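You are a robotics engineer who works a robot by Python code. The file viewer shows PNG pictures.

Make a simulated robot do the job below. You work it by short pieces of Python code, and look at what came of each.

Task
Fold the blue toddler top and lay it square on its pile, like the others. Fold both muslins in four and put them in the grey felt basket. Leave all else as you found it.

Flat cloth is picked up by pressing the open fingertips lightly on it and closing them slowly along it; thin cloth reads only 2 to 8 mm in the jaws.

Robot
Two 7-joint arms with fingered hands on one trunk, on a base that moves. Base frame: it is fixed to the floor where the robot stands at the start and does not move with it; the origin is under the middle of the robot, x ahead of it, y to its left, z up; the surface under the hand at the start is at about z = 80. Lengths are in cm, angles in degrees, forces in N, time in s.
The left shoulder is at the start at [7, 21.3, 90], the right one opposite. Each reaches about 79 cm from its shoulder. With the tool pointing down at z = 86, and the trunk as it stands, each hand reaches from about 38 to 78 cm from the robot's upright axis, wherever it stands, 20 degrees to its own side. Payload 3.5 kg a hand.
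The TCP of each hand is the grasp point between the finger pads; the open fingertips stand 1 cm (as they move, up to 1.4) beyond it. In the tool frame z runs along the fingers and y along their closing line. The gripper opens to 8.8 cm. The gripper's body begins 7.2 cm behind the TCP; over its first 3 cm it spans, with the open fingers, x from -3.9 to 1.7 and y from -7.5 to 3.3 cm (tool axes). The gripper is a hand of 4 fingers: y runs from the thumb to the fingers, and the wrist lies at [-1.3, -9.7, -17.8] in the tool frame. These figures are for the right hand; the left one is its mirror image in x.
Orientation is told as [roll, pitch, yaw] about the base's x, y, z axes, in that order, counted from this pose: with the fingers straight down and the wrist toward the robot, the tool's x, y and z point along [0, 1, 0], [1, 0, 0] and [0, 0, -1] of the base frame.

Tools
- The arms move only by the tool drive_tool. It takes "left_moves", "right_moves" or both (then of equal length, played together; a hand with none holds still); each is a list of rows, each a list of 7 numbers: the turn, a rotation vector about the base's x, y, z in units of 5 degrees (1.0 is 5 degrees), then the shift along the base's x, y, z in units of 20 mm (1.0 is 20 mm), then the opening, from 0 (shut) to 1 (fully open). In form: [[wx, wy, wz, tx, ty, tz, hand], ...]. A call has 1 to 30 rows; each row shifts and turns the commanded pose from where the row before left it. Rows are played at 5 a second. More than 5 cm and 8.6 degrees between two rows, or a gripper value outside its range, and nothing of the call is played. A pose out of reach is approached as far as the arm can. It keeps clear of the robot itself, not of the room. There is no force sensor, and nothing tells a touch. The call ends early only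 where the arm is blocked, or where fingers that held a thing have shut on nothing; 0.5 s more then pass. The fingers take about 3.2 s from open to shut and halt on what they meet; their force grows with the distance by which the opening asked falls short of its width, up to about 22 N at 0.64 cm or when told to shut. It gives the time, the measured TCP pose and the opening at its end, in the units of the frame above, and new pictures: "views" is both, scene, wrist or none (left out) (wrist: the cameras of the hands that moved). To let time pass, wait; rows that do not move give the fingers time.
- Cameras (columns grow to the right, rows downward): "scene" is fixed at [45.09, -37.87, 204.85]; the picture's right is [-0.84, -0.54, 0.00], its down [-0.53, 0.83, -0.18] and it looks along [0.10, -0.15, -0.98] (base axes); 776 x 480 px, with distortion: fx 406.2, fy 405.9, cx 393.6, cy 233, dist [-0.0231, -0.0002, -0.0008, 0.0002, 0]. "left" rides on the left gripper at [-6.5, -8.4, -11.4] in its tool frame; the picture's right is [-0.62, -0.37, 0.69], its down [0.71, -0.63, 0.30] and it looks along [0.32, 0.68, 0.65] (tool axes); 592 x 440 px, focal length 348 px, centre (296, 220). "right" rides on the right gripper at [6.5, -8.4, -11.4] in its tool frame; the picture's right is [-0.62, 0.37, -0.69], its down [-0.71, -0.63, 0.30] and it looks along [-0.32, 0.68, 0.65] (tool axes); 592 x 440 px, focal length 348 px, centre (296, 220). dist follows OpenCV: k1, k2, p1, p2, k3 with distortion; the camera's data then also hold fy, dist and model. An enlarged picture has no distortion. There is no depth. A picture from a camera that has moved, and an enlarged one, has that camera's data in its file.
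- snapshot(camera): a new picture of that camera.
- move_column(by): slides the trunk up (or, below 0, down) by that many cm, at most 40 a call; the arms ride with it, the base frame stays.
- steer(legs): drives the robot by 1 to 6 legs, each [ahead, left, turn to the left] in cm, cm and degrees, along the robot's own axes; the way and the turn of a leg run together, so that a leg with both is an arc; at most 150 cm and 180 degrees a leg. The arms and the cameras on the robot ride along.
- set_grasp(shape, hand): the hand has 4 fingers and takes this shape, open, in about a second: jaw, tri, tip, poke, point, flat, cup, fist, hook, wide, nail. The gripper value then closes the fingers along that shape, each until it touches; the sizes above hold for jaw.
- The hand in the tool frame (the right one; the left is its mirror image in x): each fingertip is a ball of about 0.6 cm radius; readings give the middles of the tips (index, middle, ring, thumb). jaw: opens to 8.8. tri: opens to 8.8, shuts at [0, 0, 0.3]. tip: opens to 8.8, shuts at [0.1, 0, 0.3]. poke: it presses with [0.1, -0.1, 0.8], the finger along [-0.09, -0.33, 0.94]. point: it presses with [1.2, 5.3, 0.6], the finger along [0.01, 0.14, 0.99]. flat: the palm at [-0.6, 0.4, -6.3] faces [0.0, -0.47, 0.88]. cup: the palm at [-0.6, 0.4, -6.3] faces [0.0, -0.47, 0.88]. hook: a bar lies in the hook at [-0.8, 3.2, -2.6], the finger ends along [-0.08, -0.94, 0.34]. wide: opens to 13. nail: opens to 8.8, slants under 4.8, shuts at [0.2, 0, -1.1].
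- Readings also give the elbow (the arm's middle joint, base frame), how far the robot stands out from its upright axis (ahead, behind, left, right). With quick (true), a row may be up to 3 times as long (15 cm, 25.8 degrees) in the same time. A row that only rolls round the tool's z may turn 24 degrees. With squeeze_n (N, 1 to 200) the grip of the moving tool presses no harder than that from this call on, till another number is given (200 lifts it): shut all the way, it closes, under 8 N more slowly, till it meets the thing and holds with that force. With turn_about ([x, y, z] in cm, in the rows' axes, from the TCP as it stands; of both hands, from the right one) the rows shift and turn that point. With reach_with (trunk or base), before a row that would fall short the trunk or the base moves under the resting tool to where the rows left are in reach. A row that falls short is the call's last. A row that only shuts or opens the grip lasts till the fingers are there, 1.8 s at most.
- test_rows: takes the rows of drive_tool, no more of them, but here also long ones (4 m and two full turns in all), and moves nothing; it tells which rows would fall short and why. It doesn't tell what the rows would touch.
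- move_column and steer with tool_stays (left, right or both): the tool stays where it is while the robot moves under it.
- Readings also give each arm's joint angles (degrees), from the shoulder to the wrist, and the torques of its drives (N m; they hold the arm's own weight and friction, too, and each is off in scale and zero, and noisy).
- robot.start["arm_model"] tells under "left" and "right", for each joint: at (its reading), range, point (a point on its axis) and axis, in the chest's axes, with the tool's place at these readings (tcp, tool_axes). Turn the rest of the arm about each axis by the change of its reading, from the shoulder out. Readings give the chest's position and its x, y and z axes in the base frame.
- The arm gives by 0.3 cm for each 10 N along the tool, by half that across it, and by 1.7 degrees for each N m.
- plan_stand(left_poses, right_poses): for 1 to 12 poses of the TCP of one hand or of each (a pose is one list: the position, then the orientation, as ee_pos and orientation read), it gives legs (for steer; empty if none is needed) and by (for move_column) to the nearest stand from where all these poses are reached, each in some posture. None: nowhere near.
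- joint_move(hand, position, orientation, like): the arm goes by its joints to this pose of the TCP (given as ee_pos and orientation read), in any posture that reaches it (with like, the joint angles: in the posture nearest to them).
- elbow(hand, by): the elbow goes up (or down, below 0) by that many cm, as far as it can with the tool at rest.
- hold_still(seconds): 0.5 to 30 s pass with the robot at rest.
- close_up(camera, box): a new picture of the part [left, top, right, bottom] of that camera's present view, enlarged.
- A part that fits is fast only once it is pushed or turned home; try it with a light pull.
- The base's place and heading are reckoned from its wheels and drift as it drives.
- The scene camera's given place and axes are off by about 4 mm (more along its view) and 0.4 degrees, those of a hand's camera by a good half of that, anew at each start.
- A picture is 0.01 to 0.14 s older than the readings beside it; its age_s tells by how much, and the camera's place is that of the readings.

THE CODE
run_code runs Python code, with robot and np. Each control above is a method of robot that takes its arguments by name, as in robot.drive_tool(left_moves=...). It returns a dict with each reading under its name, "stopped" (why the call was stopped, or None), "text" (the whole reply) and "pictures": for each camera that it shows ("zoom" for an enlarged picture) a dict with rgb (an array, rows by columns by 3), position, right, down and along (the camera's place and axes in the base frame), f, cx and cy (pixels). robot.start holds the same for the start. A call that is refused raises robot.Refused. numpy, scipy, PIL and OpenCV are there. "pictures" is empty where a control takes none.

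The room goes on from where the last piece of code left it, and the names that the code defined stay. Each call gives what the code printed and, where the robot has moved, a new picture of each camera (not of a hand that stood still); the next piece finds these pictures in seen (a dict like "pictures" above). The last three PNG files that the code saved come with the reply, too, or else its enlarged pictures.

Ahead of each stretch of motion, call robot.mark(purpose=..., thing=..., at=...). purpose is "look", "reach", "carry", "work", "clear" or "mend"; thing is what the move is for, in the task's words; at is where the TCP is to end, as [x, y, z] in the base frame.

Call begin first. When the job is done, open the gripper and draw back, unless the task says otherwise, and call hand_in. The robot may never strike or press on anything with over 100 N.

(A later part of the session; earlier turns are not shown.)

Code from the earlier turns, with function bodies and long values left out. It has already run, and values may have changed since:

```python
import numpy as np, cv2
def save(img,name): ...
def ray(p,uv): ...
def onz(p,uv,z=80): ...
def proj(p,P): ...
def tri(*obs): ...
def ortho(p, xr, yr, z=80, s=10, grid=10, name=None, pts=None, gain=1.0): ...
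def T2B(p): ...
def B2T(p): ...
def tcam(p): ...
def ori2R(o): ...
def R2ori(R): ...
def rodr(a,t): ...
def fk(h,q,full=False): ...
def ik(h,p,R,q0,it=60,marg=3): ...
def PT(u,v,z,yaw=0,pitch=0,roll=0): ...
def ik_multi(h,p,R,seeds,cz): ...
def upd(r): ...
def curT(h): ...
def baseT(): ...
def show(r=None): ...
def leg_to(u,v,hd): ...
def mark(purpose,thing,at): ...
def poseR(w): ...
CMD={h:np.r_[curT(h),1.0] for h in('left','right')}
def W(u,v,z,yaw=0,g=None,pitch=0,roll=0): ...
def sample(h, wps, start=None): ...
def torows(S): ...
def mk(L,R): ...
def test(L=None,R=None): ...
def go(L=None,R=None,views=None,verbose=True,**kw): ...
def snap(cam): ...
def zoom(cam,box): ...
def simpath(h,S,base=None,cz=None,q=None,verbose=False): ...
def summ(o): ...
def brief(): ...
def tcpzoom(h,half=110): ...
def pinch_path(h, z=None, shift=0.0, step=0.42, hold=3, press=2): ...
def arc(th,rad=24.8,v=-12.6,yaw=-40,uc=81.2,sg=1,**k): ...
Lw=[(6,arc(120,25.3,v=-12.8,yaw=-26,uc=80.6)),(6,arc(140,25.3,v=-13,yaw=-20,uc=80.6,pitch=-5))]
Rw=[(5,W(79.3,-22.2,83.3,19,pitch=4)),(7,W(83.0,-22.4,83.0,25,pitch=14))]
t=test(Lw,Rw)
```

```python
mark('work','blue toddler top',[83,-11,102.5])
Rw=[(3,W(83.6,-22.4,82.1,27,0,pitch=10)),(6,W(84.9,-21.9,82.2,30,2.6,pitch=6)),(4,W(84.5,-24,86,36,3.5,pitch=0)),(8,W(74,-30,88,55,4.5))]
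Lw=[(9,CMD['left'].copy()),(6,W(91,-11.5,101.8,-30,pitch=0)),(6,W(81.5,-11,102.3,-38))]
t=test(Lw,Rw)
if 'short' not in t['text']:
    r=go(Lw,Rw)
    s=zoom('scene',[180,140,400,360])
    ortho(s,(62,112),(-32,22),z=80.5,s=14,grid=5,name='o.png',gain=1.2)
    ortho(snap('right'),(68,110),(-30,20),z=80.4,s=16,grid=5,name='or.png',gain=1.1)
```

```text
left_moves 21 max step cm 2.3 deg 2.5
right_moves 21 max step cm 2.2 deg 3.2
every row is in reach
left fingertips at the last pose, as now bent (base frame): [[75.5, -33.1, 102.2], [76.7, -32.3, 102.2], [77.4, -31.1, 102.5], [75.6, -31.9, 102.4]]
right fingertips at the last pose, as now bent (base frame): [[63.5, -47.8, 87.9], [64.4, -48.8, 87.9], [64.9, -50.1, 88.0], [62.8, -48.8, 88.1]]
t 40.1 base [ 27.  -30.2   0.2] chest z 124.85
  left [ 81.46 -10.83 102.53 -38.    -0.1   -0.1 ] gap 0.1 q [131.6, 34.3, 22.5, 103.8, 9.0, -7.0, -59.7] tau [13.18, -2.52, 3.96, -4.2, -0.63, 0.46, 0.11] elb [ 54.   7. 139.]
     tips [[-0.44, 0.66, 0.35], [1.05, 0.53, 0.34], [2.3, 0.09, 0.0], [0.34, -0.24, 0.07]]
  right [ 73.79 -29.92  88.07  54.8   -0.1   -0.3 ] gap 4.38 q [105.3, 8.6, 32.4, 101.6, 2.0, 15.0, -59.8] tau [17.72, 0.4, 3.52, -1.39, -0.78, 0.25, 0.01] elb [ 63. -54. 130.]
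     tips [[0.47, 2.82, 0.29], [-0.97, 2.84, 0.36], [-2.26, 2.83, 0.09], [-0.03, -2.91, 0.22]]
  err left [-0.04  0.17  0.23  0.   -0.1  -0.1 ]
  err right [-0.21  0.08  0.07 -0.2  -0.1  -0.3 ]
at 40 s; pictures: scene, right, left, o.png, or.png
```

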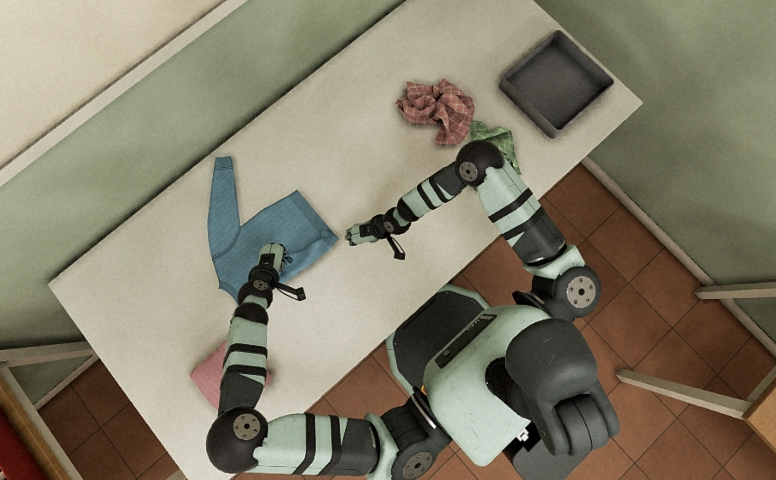

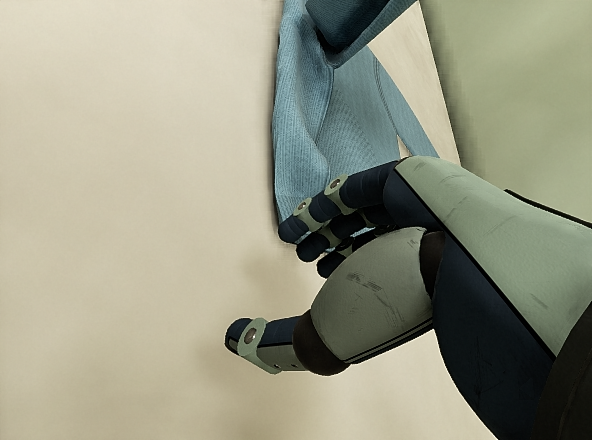

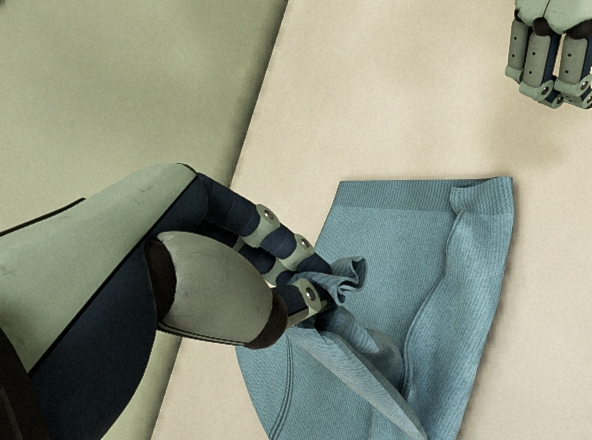

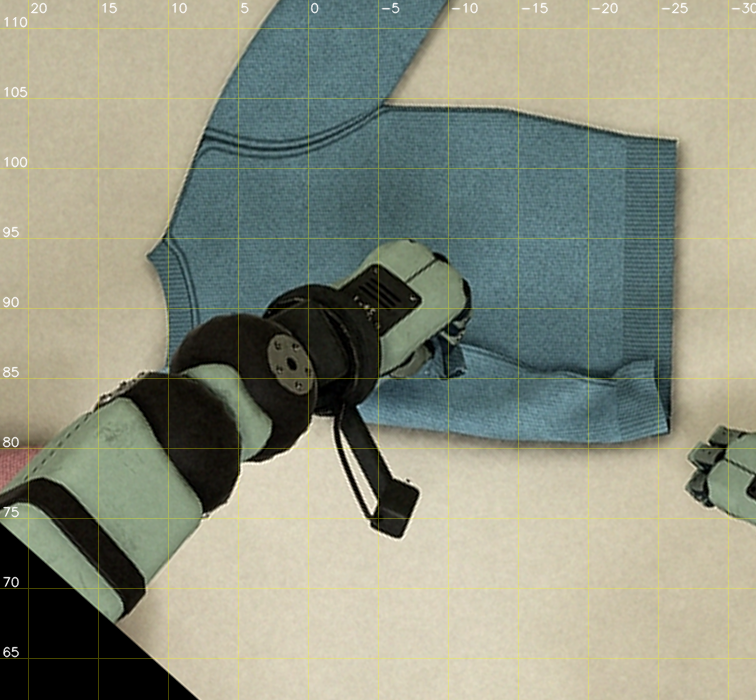

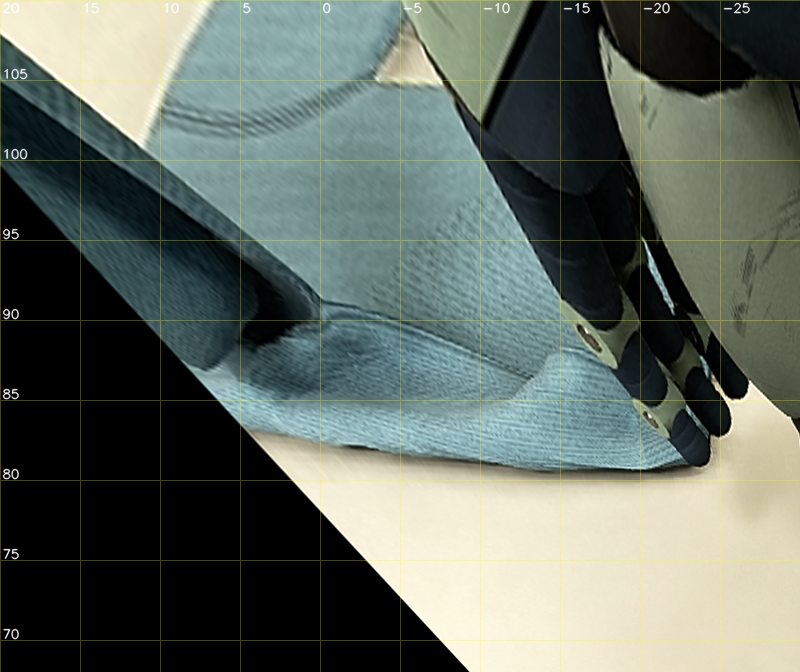

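```python
mark('mend','blue toddler top',[68,-13.6,102])
Lw=[(5,W(74,-13.4,103.5,-42)),(4,W(68,-13.6,102,-44))]
t=test(Lw,None)
if 'short' not in t['text']:
    r=go(Lw,None)
    s=zoom('scene',[180,140,400,360])
    ortho(s,(62,112),(-32,22),z=80.5,s=14,grid=5,name='o.png',gain=1.2)
    save(snap('right')['rgb'],'r.png')
```

```text
left_moves 9 max step cm 2.1 deg 1.0
every row is in reach
left fingertips at the last pose, as now bent (base frame): [[61.8, -32.0, 101.9], [63.0, -31.3, 101.9], [63.8, -30.2, 102.2], [61.9, -30.8, 102.1]]
t 42.3 base [ 27.  -30.2   0.2] chest z 124.81
  left [ 67.91 -13.47 102.28 -44.2   -0.2   -0.2 ] gap 0.1 q [144.3, 43.1, 16.9, 134.3, 11.6, 8.2, -64.2] tau [8.82, -2.94, 3.4, -2.49, -0.7, 0.5, 0.03] elb [ 49.  11. 141.]
     tips [[-0.44, 0.66, 0.35], [1.05, 0.53, 0.34], [2.3, 0.09, 0.0], [0.34, -0.24, 0.07]]
  right [ 73.82 -29.92  88.11  54.8   -0.1   -0.3 ] gap 4.38 q [105.3, 8.6, 32.4, 101.5, 2.1, 14.7, -59.8] tau [17.81, 0.52, 3.5, -1.29, -0.76, 0.28, 0.0] elb [ 63. -54. 130.]
     tips [[0.47, 2.82, 0.29], [-0.97, 2.84, 0.36], [-2.26, 2.83, 0.09], [-0.03, -2.91, 0.22]]
  err left [-0.09  0.13  0.28 -0.2  -0.2  -0.2 ]
at 43 s; pictures: scene, left, o.png, r.png
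```

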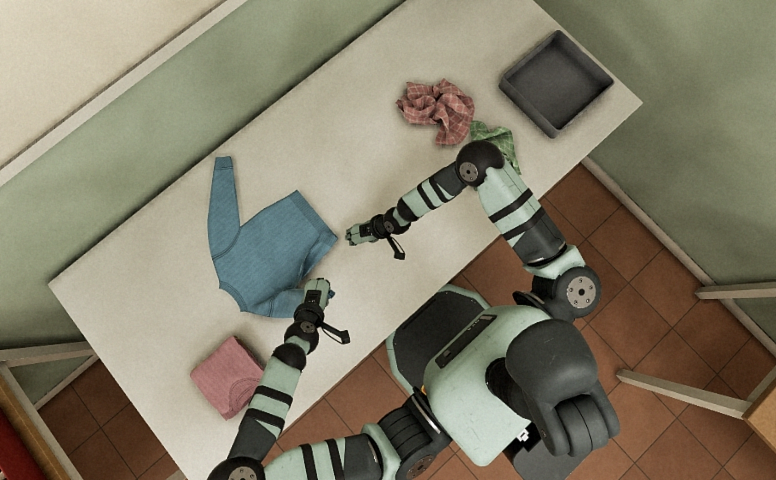

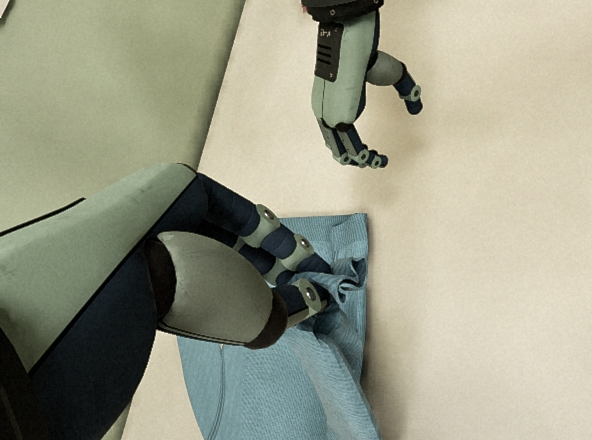

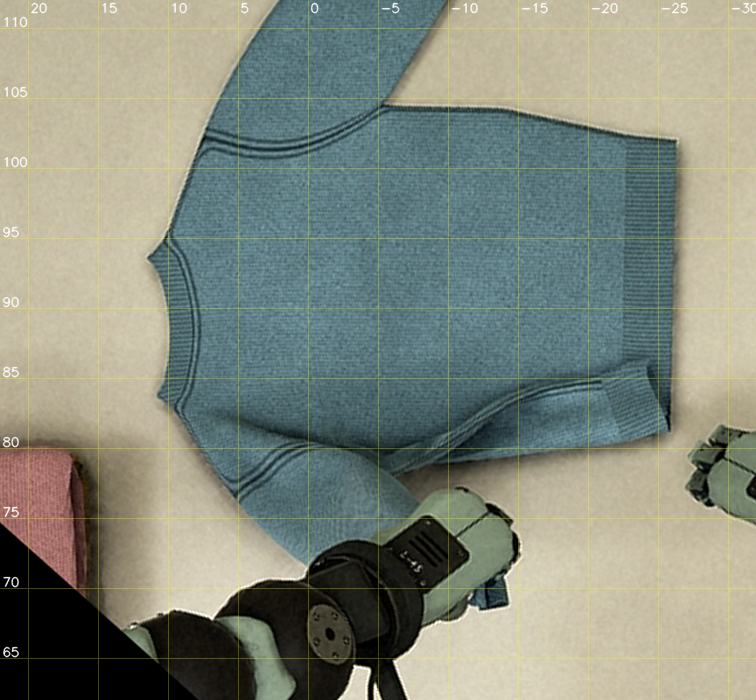

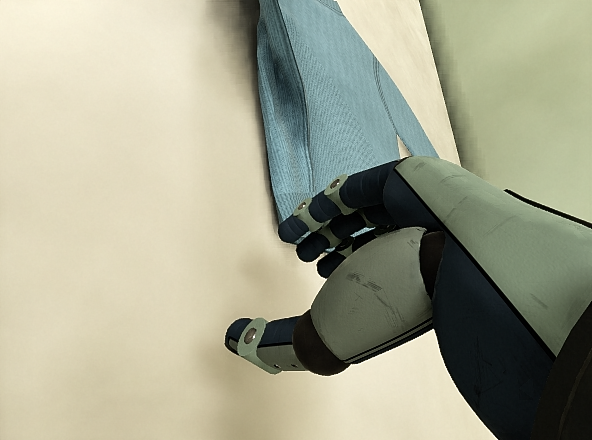

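```python
mark('work','blue toddler top',[95,-12.5,90])
Lw=[(5,W(78.4,-11.4,103.6,-38)),(5,W(88.3,-11.4,100.7,-35)),(5,W(95.2,-11.9,93.8,-33)),(3,W(95.2,-12.7,89.5,-33))]
t=test(Lw,None)
if 'short' not in t['text']:
    r=go(Lw,None)
    s=zoom('scene',[180,140,400,360])
    ortho(s,(62,112),(-32,22),z=80.8,s=14,grid=5,name='o.png',gain=1.2)
    p=snap('right');save(p['rgb'],'r.png')
    ortho(p,(68,110),(-30,20),z=81,s=16,grid=5,name='or.png',gain=1.1)
```

```text
left_moves 18 max step cm 2.8 deg 1.6
every row is in reach
left fingertips at the last pose, as now bent (base frame): [[88.3, -38.4, 89.5], [89.5, -37.5, 89.5], [90.0, -36.2, 89.7], [88.3, -37.2, 89.7]]
t 47.6 base [ 27.  -30.2   0.2] chest z 124.85
  left [ 95.13 -12.57  89.76 -33.    -0.    -0.1 ] gap 0.1 q [93.3, 15.0, 29.1, 48.2, 1.1, -20.8, -53.6] tau [18.32, 0.73, 2.41, -5.3, -0.54, 0.53, 0.06] elb [ 63.  -3. 124.]
     tips [[-0.44, 0.66, 0.35], [1.05, 0.53, 0.34], [2.3, 0.09, 0.0], [0.34, -0.24, 0.07]]
  right [ 73.83 -29.96  88.11  54.8   -0.2   -0.3 ] gap 4.38 q [105.4, 8.6, 32.4, 101.8, 2.1, 15.0, -59.8] tau [17.9, 0.59, 3.48, -1.09, -0.77, 0.27, 0.01] elb [ 63. -54. 130.]
     tips [[0.47, 2.82, 0.29], [-0.97, 2.84, 0.36], [-2.26, 2.83, 0.09], [-0.03, -2.91, 0.22]]
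  err left [-0.07  0.13  0.26  0.   -0.   -0.1 ]
at 48 s; pictures: scene, left, o.png, r.png, or.png
```

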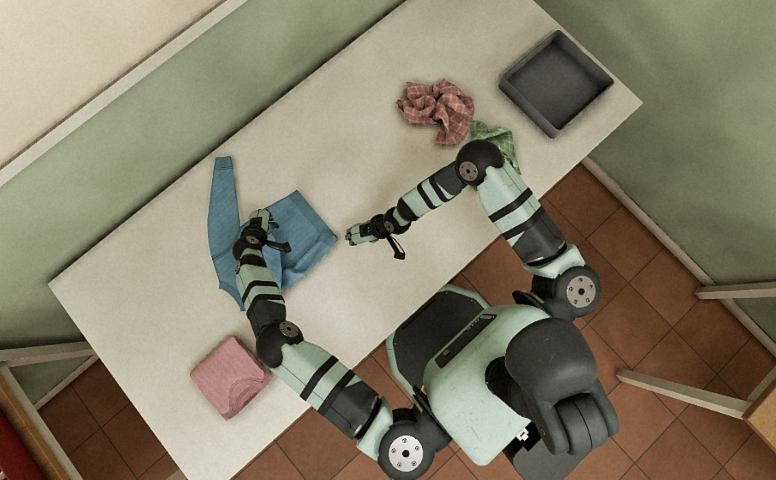

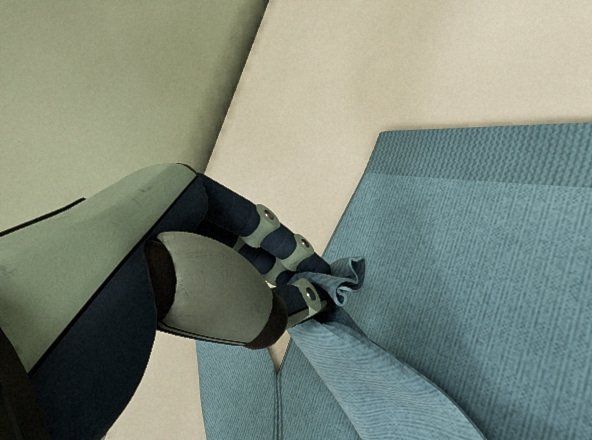

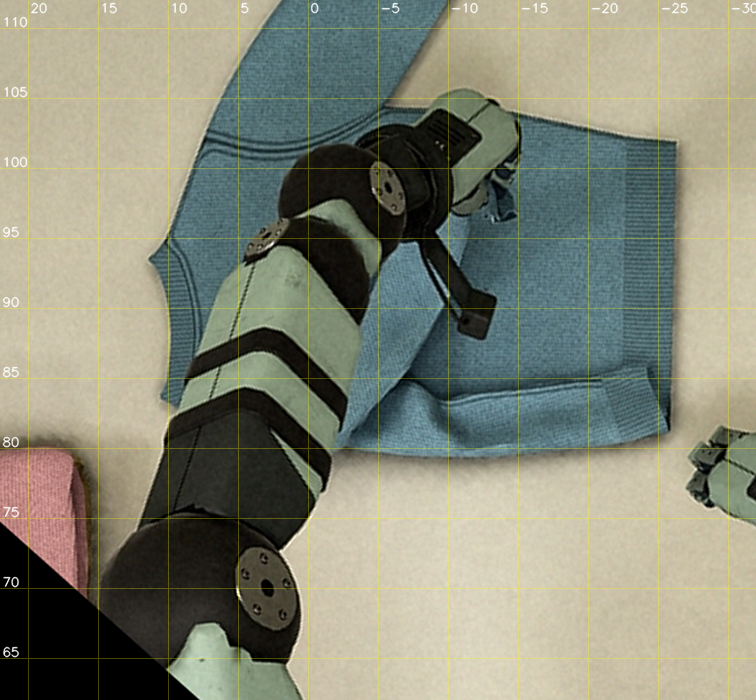

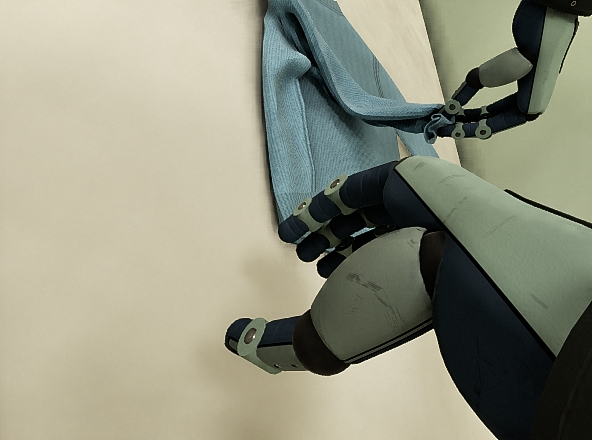

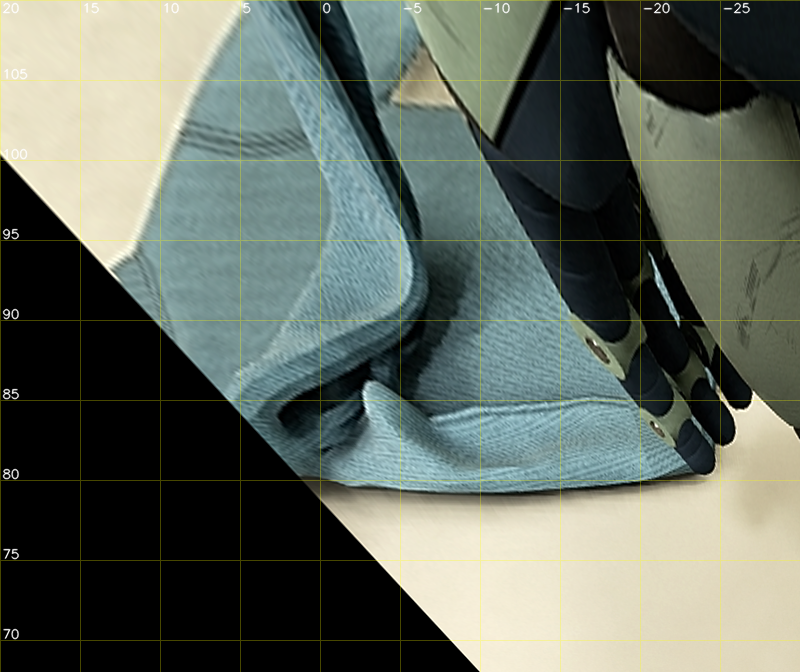

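```python
mark('work','blue toddler top',[90.7,-19.8,82])
Lw=[(4,W(93.5,-16.3,86,-22)),(5,W(90.8,-19.8,82.0,-8))]
Rw=[(7,W(72,-33,86,30,5))]
t=test(Lw,Rw)
if 'short' not in t['text']:
    r=go(Lw,Rw)
    s=zoom('scene',[180,140,400,360])
    ortho(s,(62,112),(-32,22),z=80.8,s=14,grid=5,name='o.png',gain=1.2)
```

```text
left_moves 9 max step cm 1.7 deg 3.7
right_moves 9 max step cm 0.9 deg 5.3
every row is in reach
left fingertips at the last pose, as now bent (base frame): [[82.5, -43.9, 82.0], [83.1, -42.7, 82.0], [83.1, -41.3, 82.3], [81.9, -42.9, 82.2]]
right fingertips at the last pose, as now bent (base frame): [[63.0, -49.8, 85.8], [63.3, -51.2, 85.8], [63.7, -52.5, 86.0], [57.6, -51.7, 85.9]]
t 50.2 base [ 27.  -30.2   0.2] chest z 124.85
  left [ 90.69 -19.72  82.31  -8.2    0.1    0.  ] gap 0.05 q [87.3, 7.3, 38.2, 59.4, 20.5, 9.9, -33.1] tau [16.9, 0.88, 2.69, -4.48, -0.39, 0.51, 0.09] elb [ 63.  -7. 121.]
     tips [[-0.55, 0.61, 0.36], [1.01, 0.58, 0.35], [2.3, 0.09, 0.0], [0.34, -0.24, 0.07]]
  right [ 71.87 -33.01  86.12  30.1    0.1    0.  ] gap 4.83 q [101.9, 9.9, 36.1, 109.8, 17.0, 36.0, -35.3] tau [17.38, 0.49, 3.5, -0.37, -0.48, 0.38, 0.0] elb [ 63. -55. 129.]
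     tips [[0.47, 2.97, 0.32], [-0.84, 3.12, 0.29], [-2.31, 3.15, 0.13], [-0.01, -3.09, 0.28]]
  err left [-0.11  0.08  0.31 -0.2   0.1   0.  ]
  err right [-0.13 -0.01  0.12  0.1   0.1   0.  ]
at 50 s; pictures: scene, right, left, o.png
```

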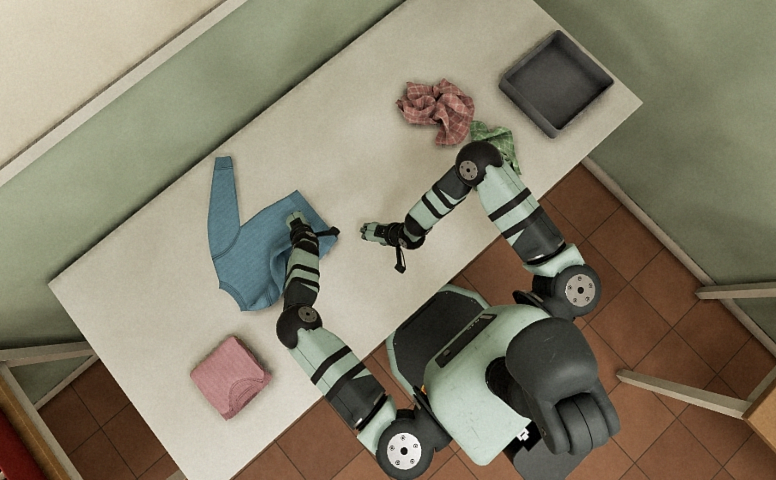

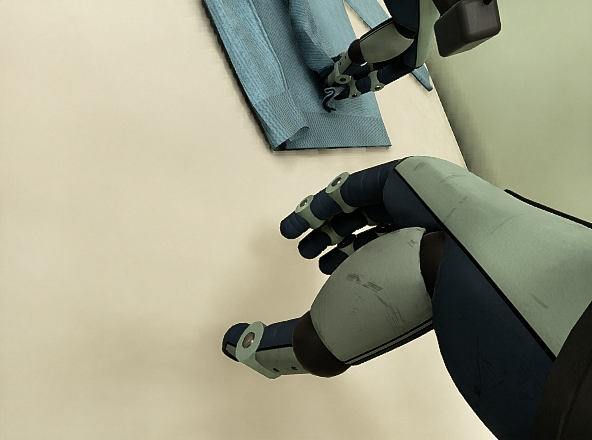

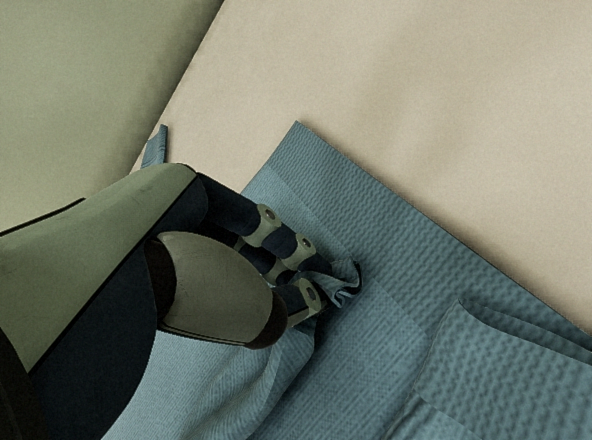

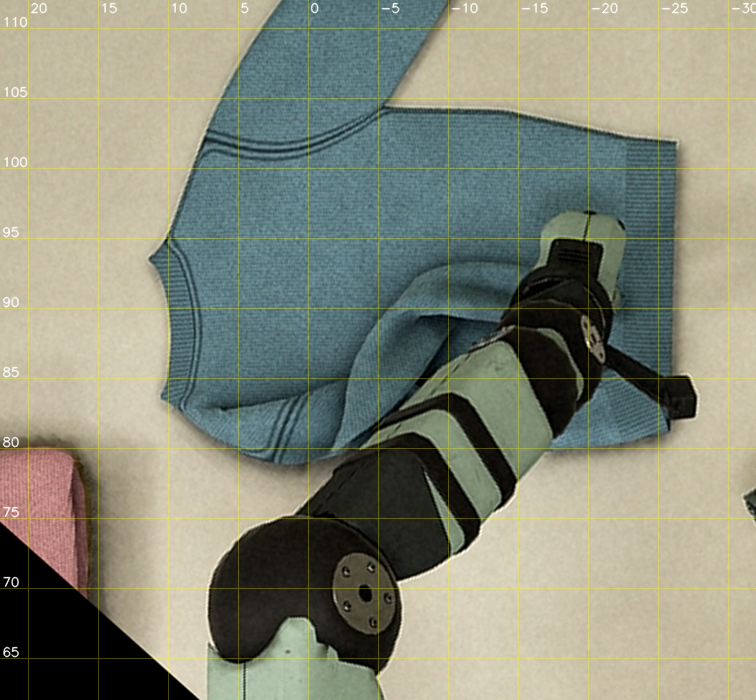

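```python
def open_path(h,g=4.0,step=0.55,shift=0.0,dz=0.0):
    a=CMD[h].copy();S=[a.copy()];g0=a[6]*8.8;n=max(1,int(round((g-g0)/step)))
    y=np.array([np.cos(np.radians(a[3])),np.sin(np.radians(a[3])),0])
    for k in range(1,n+1):
        b=a.copy();b[6]=(g0+(g-g0)*k/n)/8.8;b[:3]+=y*shift*(g-g0)/2*k/n;b[2]+=dz*k/n;S.append(b)
    return np.array(S)
def cat(h,*parts):
    S=CMD[h][None].copy()
    for p in parts:
        if callable(p):
            old=CMD[h];CMD[h]=S[-1].copy();q=p();CMD[h]=old
        else: q=sample(h,p,start=S[-1])
        S=np.vstack([S,q[1:]])
    return S
mark('clear','blue toddler top',[80,12,92])
L=cat('left',lambda:open_path('left',4.0,dz=0.3),[(4,W(90,-19,87,-12,4.2)),(11,W(80,10,92,-45,4.2))])
t=test(L,None)
if 'short' not in t['text']:
    r=go(L,None)
    s=zoom('scene',[180,140,400,360])
    ortho(s,(62,112),(-32,22),z=80.8,s=14,grid=5,name='o.png',gain=1.2)
    p=snap('left')
    ortho(p,(68,110),(-30,20),z=81,s=16,grid=5,name='ol.png',gain=1.1)
```

```text
left_moves 22 max step cm 4.1 deg 4.2
every row is in reach
left fingertips at the last pose, as now bent (base frame): [[79.6, -12.5, 92.0], [80.9, -11.8, 92.0], [81.8, -10.7, 92.2], [79.8, -11.3, 92.2]]
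t 57.8 base [ 27.  -30.2   0.2] chest z 124.8
  left [ 79.95  10.13  92.26 -44.7   -0.2   -0.3 ] gap 4.08 q [114.6, 51.0, 10.0, 75.3, -10.4, -31.6, -84.4] tau [12.06, -3.73, 3.12, -4.59, -0.58, 0.33, 0.13] elb [ 52.  14. 130.]
     tips [[-0.44, 2.73, 0.4], [0.91, 2.68, 0.32], [2.27, 2.66, -0.05], [-0.02, -2.66, 0.29]]
  right [ 71.86 -32.9   86.1   30.1    0.1   -0.1 ] gap 4.83 q [101.9, 9.9, 36.1, 109.7, 16.9, 35.9, -35.4] tau [17.12, 0.2, 3.56, -0.4, -0.48, 0.4, 0.01] elb [ 63. -55. 129.]
     tips [[0.47, 2.97, 0.32], [-0.84, 3.12, 0.29], [-2.31, 3.15, 0.13], [-0.01, -3.09, 0.28]]
  err left [-0.05  0.13  0.26  0.3  -0.2  -0.3 ]
at 58 s; pictures: scene, left, o.png, ol.png
```

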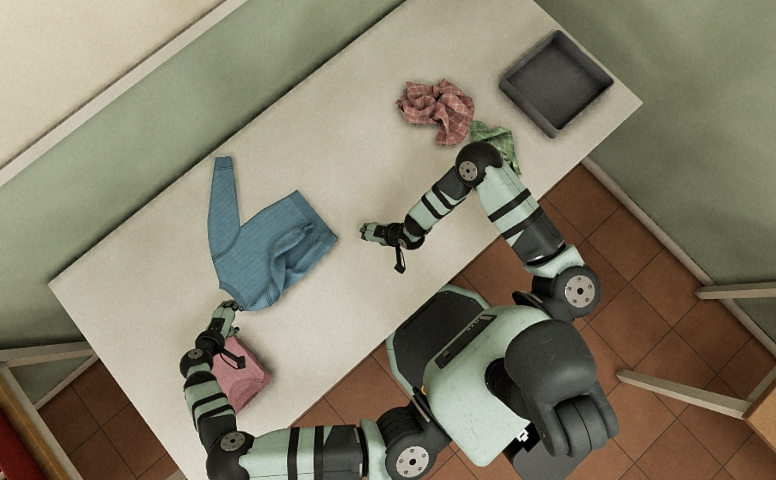

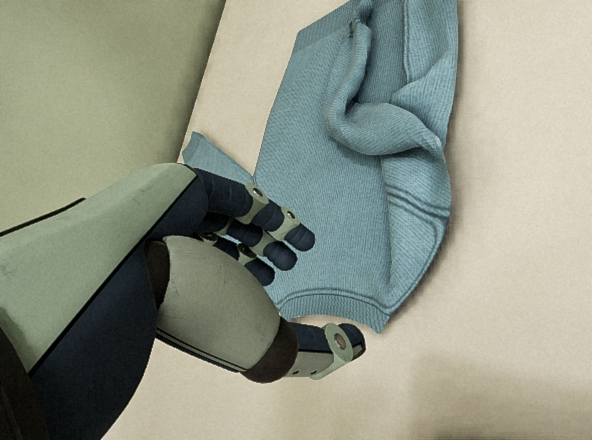

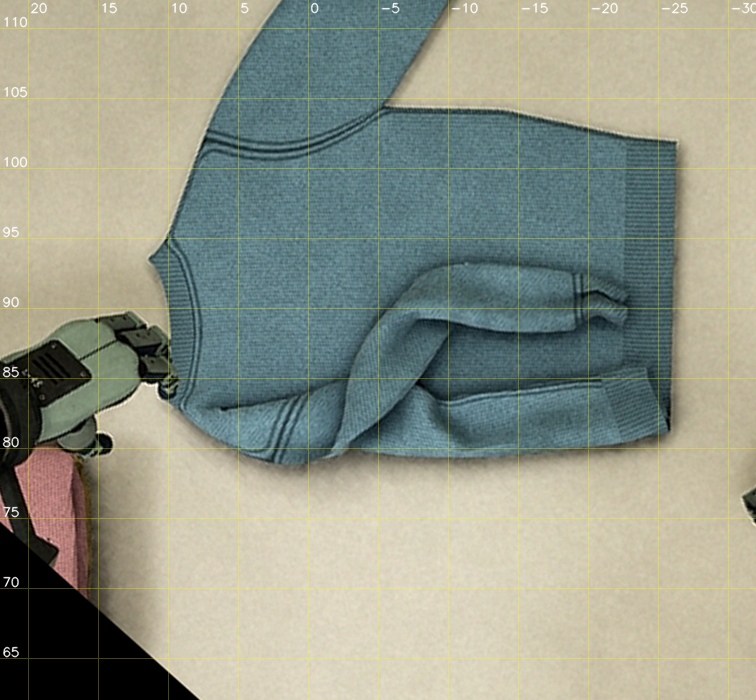

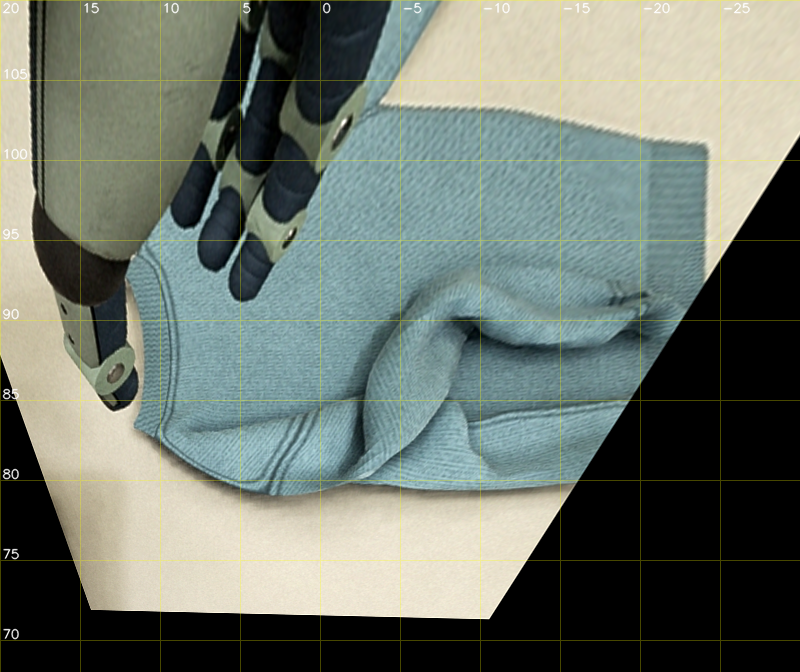

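```python
a=zoom('left',[340,90,500,330]); b=zoom('scene',[225,215,345,320]); c=zoom('right',[180,0,400,160])
```

```text
at 58 s; pictures: 084_zoom.png, 085_zoom.png, 086_zoom.png
```

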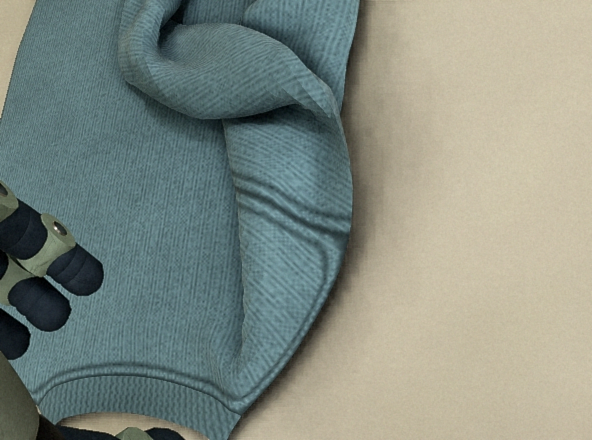

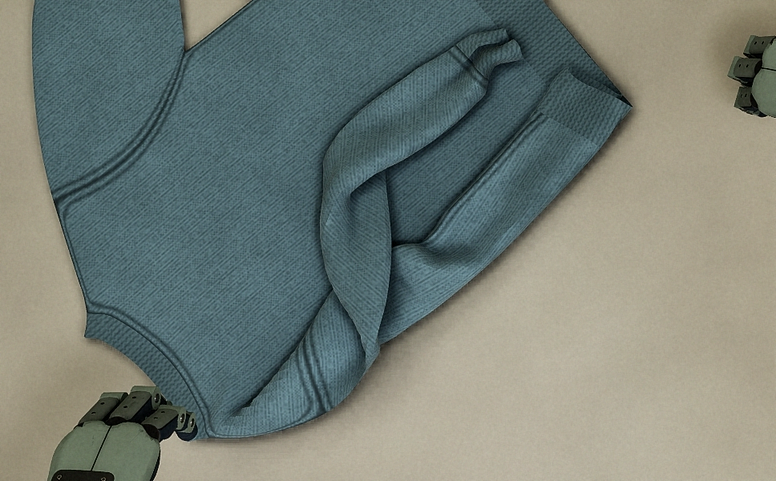

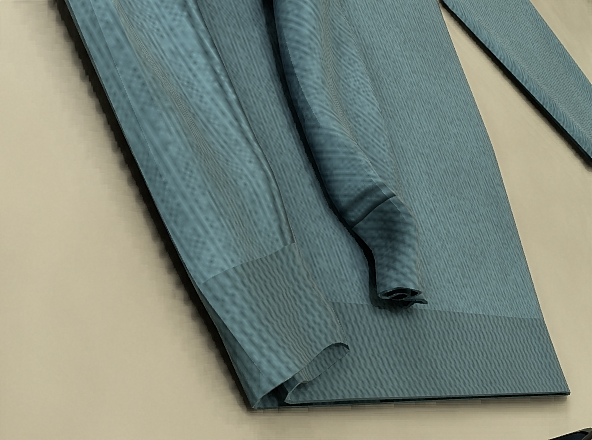

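```python
OFF=np.array([0.15,1.05,0.0])
def so(p):
    q=dict(p);q['position']=p['position']+OFF;return q
print('shoulder pt',tri((so(b),(333,410)),(a,(351,226))))
print('inner fold at seam',tri((so(b),(305,335)),(a,(235,185))))
print('twist',tri((so(b),(379,345)),(a,(335,100))))
print('collar seam',tri((so(b),(215,435)),(a,(240,410))))
```

```text
shoulder pt (array([78.84,  3.06, 81.27]), [0.08, 0.08])
inner fold at seam (array([83.61,  1.19, 82.  ]), [0.04, 0.04])
twist (array([79.83, -2.01, 81.76]), [0.12, 0.12])
collar seam (array([82.91, 10.11, 80.53]), [0.11, 0.11])
at 58 s; pictures: none, as the robot has not moved
```

```python
mark('mend','blue toddler top',[79.7,3,81.6])
L=[(6,W(79.2,3.6,84.5,-22,2.8,pitch=-18)),(4,W(79.7,2.9,81.35,-20,2.8,pitch=-18))]
t=test(L,None)
if 'short' not in t['text']:
    r=go(L,None,verbose=False);brief()
    a=tcpzoom('left')
    r=go(pinch_path('left',None,shift=0.2),None,verbose=False);brief()
    b=tcpzoom('left')
```

```text
left_moves 10 max step cm 2.3 deg 6.9
every row is in reach
left fingertips at the last pose, as now bent (base frame): [[79.4, -20.4, 82.1], [80.2, -19.3, 82.2], [80.9, -18.1, 82.4], [75.5, -17.0, 80.5]]
  left err [-0.12  0.14  0.37  0.2   0.1  -0.2 ] z 81.72 gap 2.58 tau [10.63, 1.83, 2.2, -1.94, -0.45, 0.26, 0.08] tips [[-0.49, 1.86, 0.39], [0.94, 1.95, 0.3], [2.29, 2.01, 0.04], [0.02, -2.04, 0.35]]
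  right err [-0.16  0.09  0.11  0.1   0.1  -0.1 ] z 86.11 gap 4.83 tau [16.71, 0.33, 3.54, -0.56, -0.46, 0.37, 0.02] tips [[0.47, 2.97, 0.32], [-0.84, 3.12, 0.29], [-2.31, 3.15, 0.13], [-0.01, -3.09, 0.28]]
  left err [-0.1   0.18  0.2   0.2   0.   -0.2 ] z 81.55 gap 0.2 tau [10.86, 1.4, 2.69, -2.11, -0.89, 0.34, 0.13] tips [[-0.67, 0.55, 0.29], [0.84, 0.8, 0.25], [2.27, 0.38, 0.14], [0.13, 0.0, -0.01]]
  right err [-0.15  0.1   0.1   0.1   0.1  -0.1 ] z 86.1 gap 4.83 tau [17.08, 0.61, 3.56, -0.29, -0.47, 0.41, 0.02] tips [[0.47, 2.97, 0.32], [-0.84, 3.12, 0.29], [-2.31, 3.15, 0.13], [-0.01, -3.09, 0.28]]
at 64 s; pictures: scene, left, 089_zoom.png, 091_zoom.png
```

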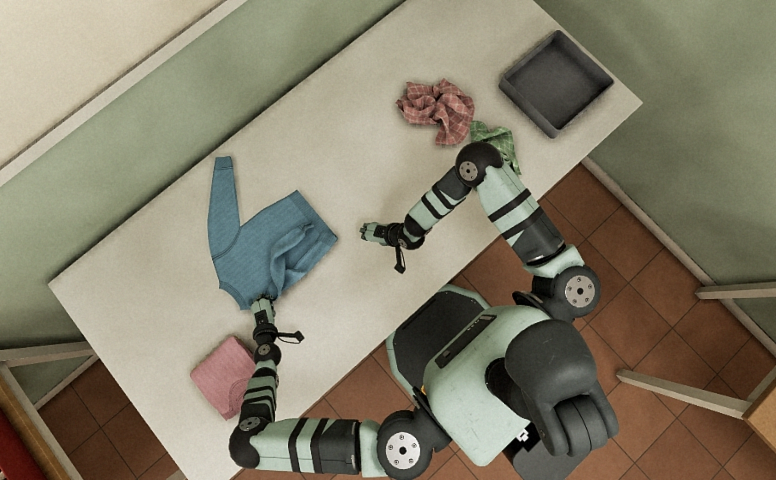

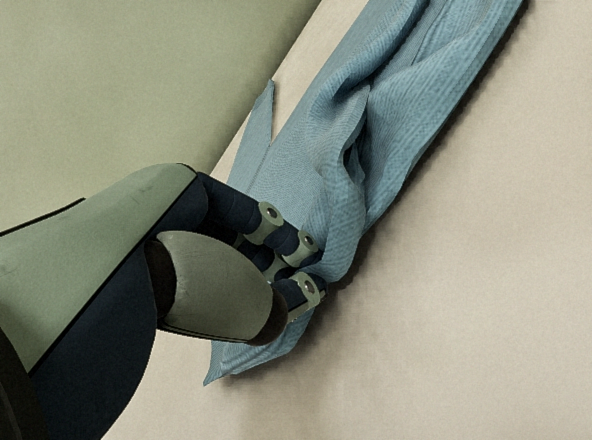

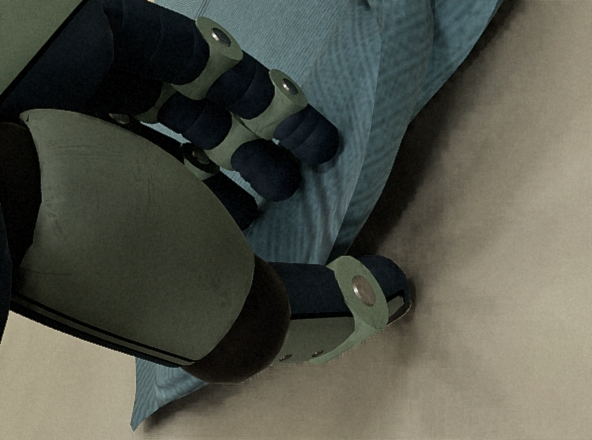

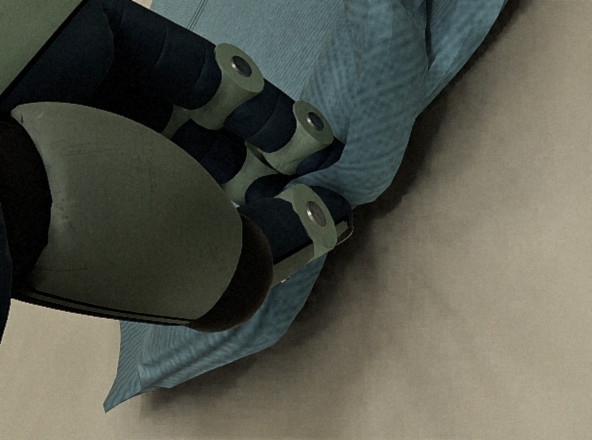

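```python
mark('mend','blue toddler top',[84.3,7.8,82.5])
L=[(3,W(79.3,4.2,83.6,-18,pitch=-12)),(4,W(80.6,7.2,84.8,-12,pitch=-2)),(6,W(84.6,7.9,82.7,-6,pitch=12))]
t=test(L,None)
if 'short' not in t['text']:
    r=go(L,None,verbose=False);brief()
    s=so(zoom('scene',[180,140,400,360]))
    ortho(s,(62,112),(-32,22),z=80.8,s=14,grid=5,name='o.png',gain=1.2)
```

```text
left_moves 13 max step cm 1.2 deg 3.3
every row is in reach
left fingertips at the last pose, as now bent (base frame): [[83.9, -15.7, 82.5], [84.7, -14.3, 82.6], [84.6, -12.9, 82.8], [83.6, -14.9, 83.0]]
  left err [-0.09  0.23  0.19 -0.3  -0.1  -0.2 ] z 82.89 gap 0.2 tau [15.61, 0.78, 2.15, -4.49, -0.34, 0.53, 0.04] tips [[-0.62, 0.6, 0.35], [0.96, 0.82, 0.29], [2.3, 0.22, -0.07], [0.13, 0.0, -0.01]]
  right err [-0.15  0.11  0.11  0.1   0.1  -0.1 ] z 86.11 gap 4.83 tau [17.07, 0.43, 3.47, -0.37, -0.5, 0.37, -0.02] tips [[0.47, 2.97, 0.32], [-0.84, 3.12, 0.29], [-2.31, 3.15, 0.13], [-0.01, -3.09, 0.28]]
at 68 s; pictures: scene, left, o.png
```

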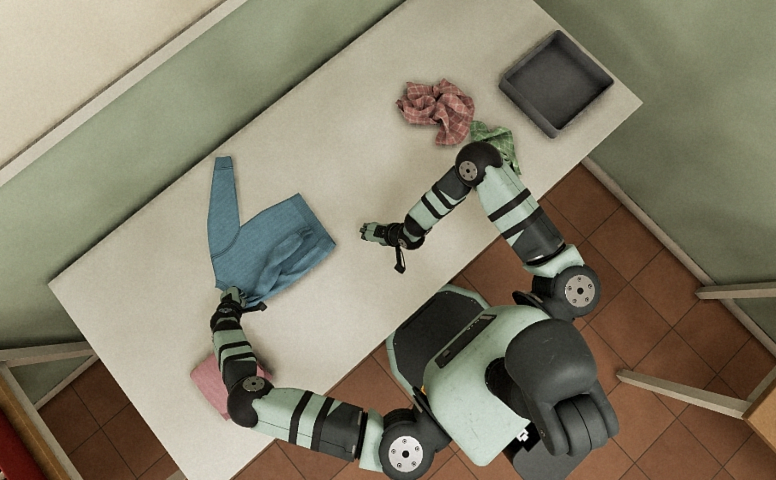

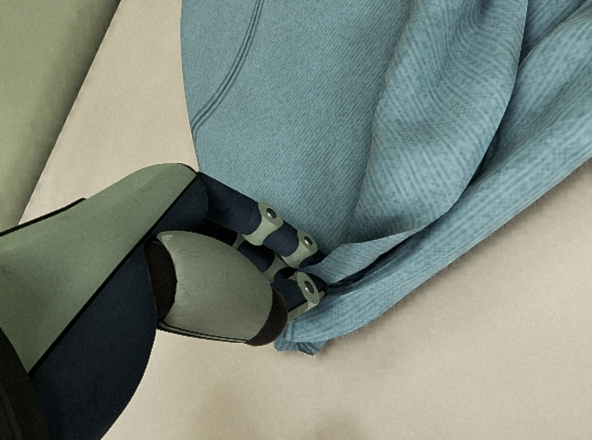

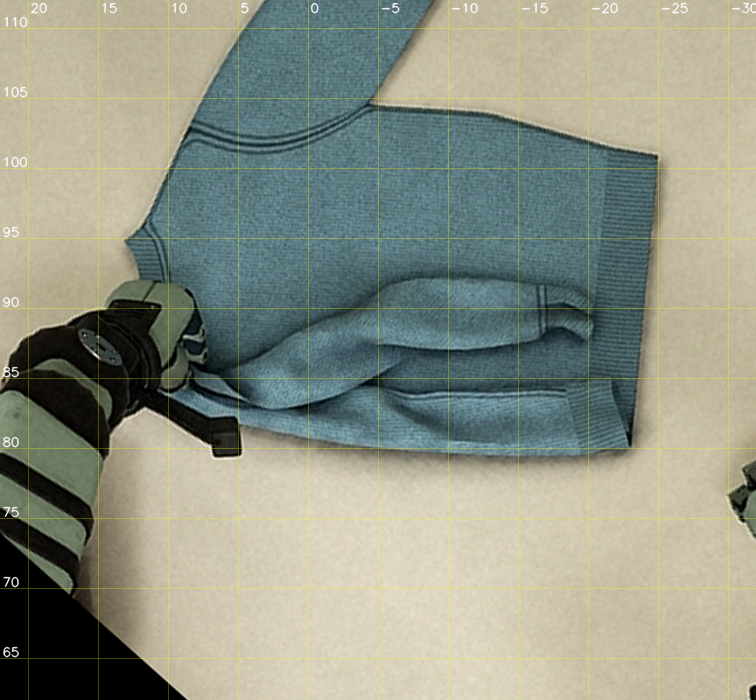

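```python
mark('clear','blue toddler top',[84,11,88])
L=cat('left',[(2,W(84.2,7.7,82.2,-6,pitch=8))],lambda:open_path('left',2.6,shift=0.8),[(3,W(85.3,8.5,85,-12,3.5,pitch=3)),(5,W(82.5,12,88.5,-35,5,pitch=0))])
t=test(L,None)
if 'short' not in t['text']:
    r=go(L,None,verbose=False);brief()
    s=so(zoom('scene',[180,140,400,360]))
    ortho(s,(62,112),(-32,22),z=80.8,s=14,grid=5,name='o.png',gain=1.2)
    p=snap('left')
    ortho(p,(68,110),(-30,20),z=81,s=16,grid=5,name='ol.png',gain=1.1)
```

```text
left_moves 15 max step cm 1.5 deg 6.2
every row is in reach
left fingertips at the last pose, as now bent (base frame): [[82.6, -11.3, 88.5], [83.9, -10.4, 88.6], [84.6, -9.1, 88.8], [82.7, -10.4, 88.8]]
  left err [-0.1   0.18  0.19 -0.3   0.   -0.3 ] z 88.69 gap 4.75 tau [12.6, -1.06, 3.05, -4.98, -0.62, 0.35, 0.17] tips [[-0.49, 3.09, 0.17], [0.99, 3.08, 0.4], [2.31, 3.18, 0.05], [-0.08, -3.05, 0.35]]
  right err [-0.14  0.09  0.1   0.1   0.1  -0.1 ] z 86.1 gap 4.83 tau [17.07, 0.7, 3.45, -0.28, -0.45, 0.4, 0.02] tips [[0.47, 2.97, 0.32], [-0.84, 3.12, 0.29], [-2.31, 3.15, 0.13], [-0.01, -3.09, 0.28]]
at 72 s; pictures: scene, left, o.png, ol.png
```

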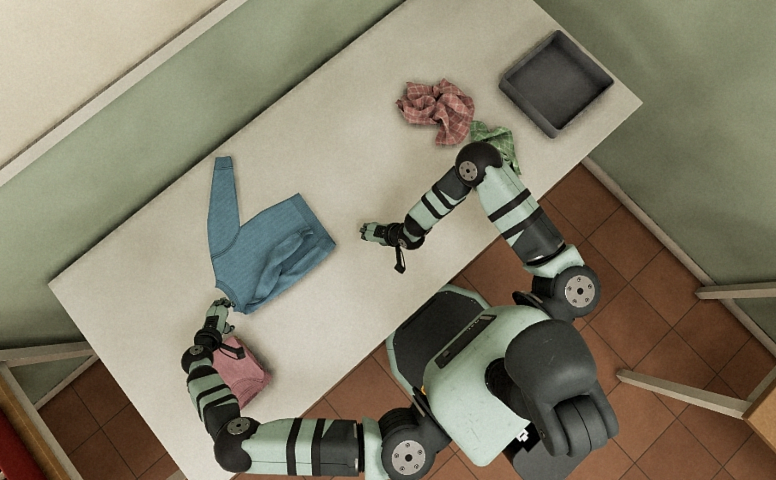

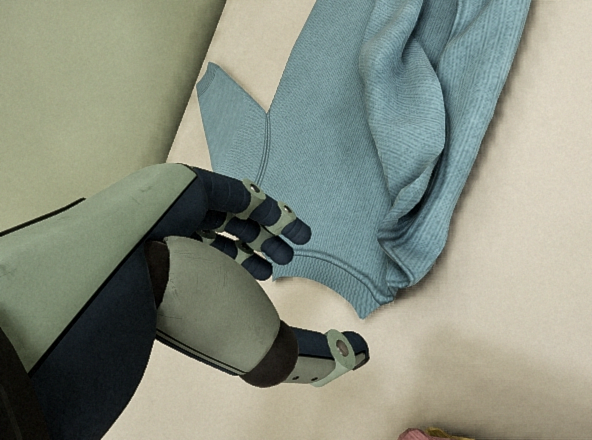

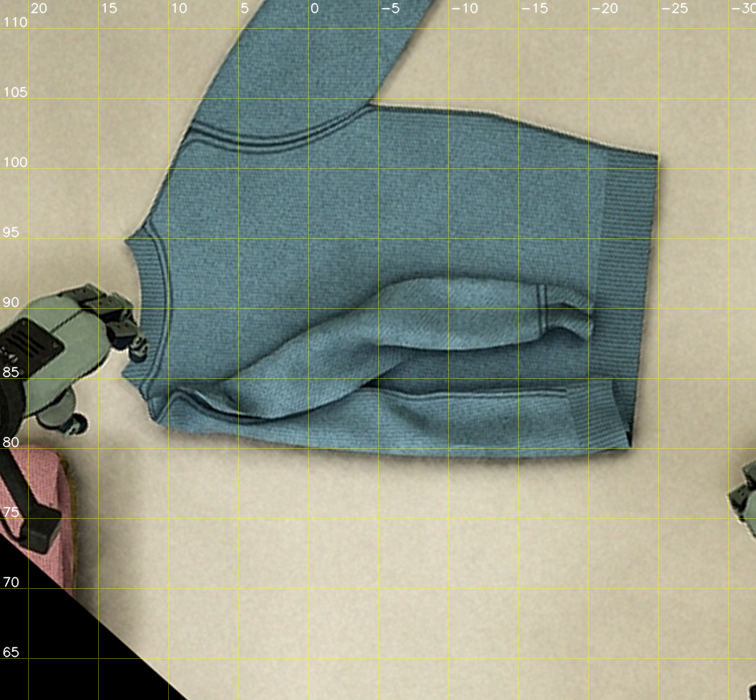

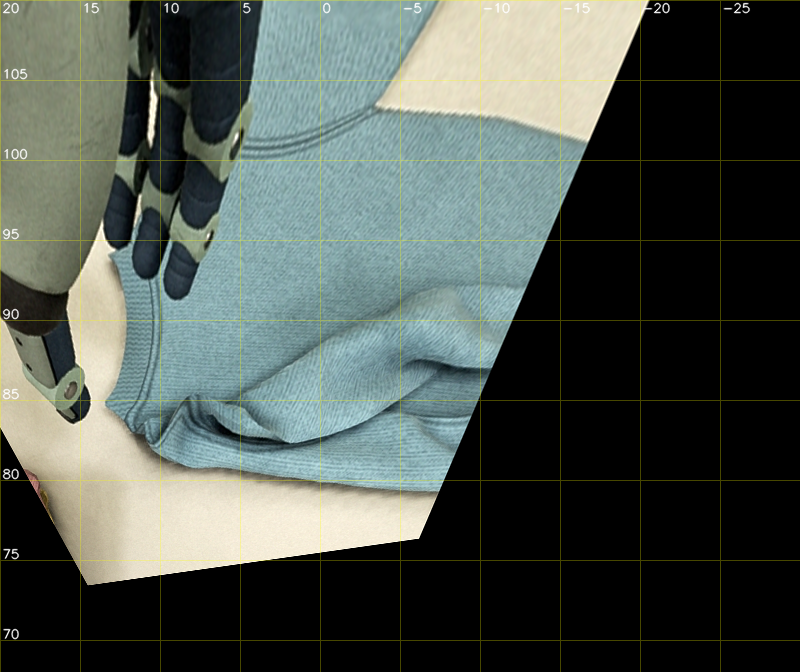

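```python
mark('reach','blue toddler top',[86,4,82])
lg=leg_to(28.5,-8,0);print(lg)
r=upd(robot.steer(legs=[lg],tool_stays='both'));show(r)
for h in CMD: CMD[h][:6]=curT(h)
s0=zoom('scene',[180,140,400,360])
ortho(so(s0),(62,112),(-32,22),z=80.4,s=14,grid=5,name='o.png',gain=1.2)
ortho(snap('left'),(68,110),(-30,20),z=80.4,s=16,grid=5,name='ol.png',gain=1.1)
ortho(snap('right'),(68,110),(-30,20),z=80.4,s=16,grid=5,name='or.png',gain=1.1)
```

```text
[1.5, 22.1, -0.2]
t 77.4 base [28.6 -7.9  0.4] chest z 124.74
  left [ 82.27  12.46  88.77 -35.1    0.    -0.3 ] gap 4.8 q [107.3, 36.4, 27.1, 95.7, 2.2, 4.5, -67.8] tau [14.1, -0.63, 3.75, -2.89, -0.66, 0.4, 0.08] elb [ 59.  30. 130.]
     tips [[-0.49, 3.09, 0.17], [0.99, 3.08, 0.4], [2.31, 3.18, 0.05], [-0.08, -3.05, 0.35]]
  right [ 71.87 -32.61  86.06  30.5    0.    -0.1 ] gap 4.83 q [112.5, 43.3, 7.8, 115.1, -13.0, 20.0, -74.8] tau [14.67, -1.31, 2.57, 0.2, -0.87, 0.11, -0.03] elb [ 57. -49. 130.]
     tips [[0.47, 2.97, 0.32], [-0.84, 3.12, 0.29], [-2.31, 3.15, 0.13], [-0.01, -3.09, 0.28]]
at 77 s; pictures: scene, left, o.png, ol.png, or.png
```

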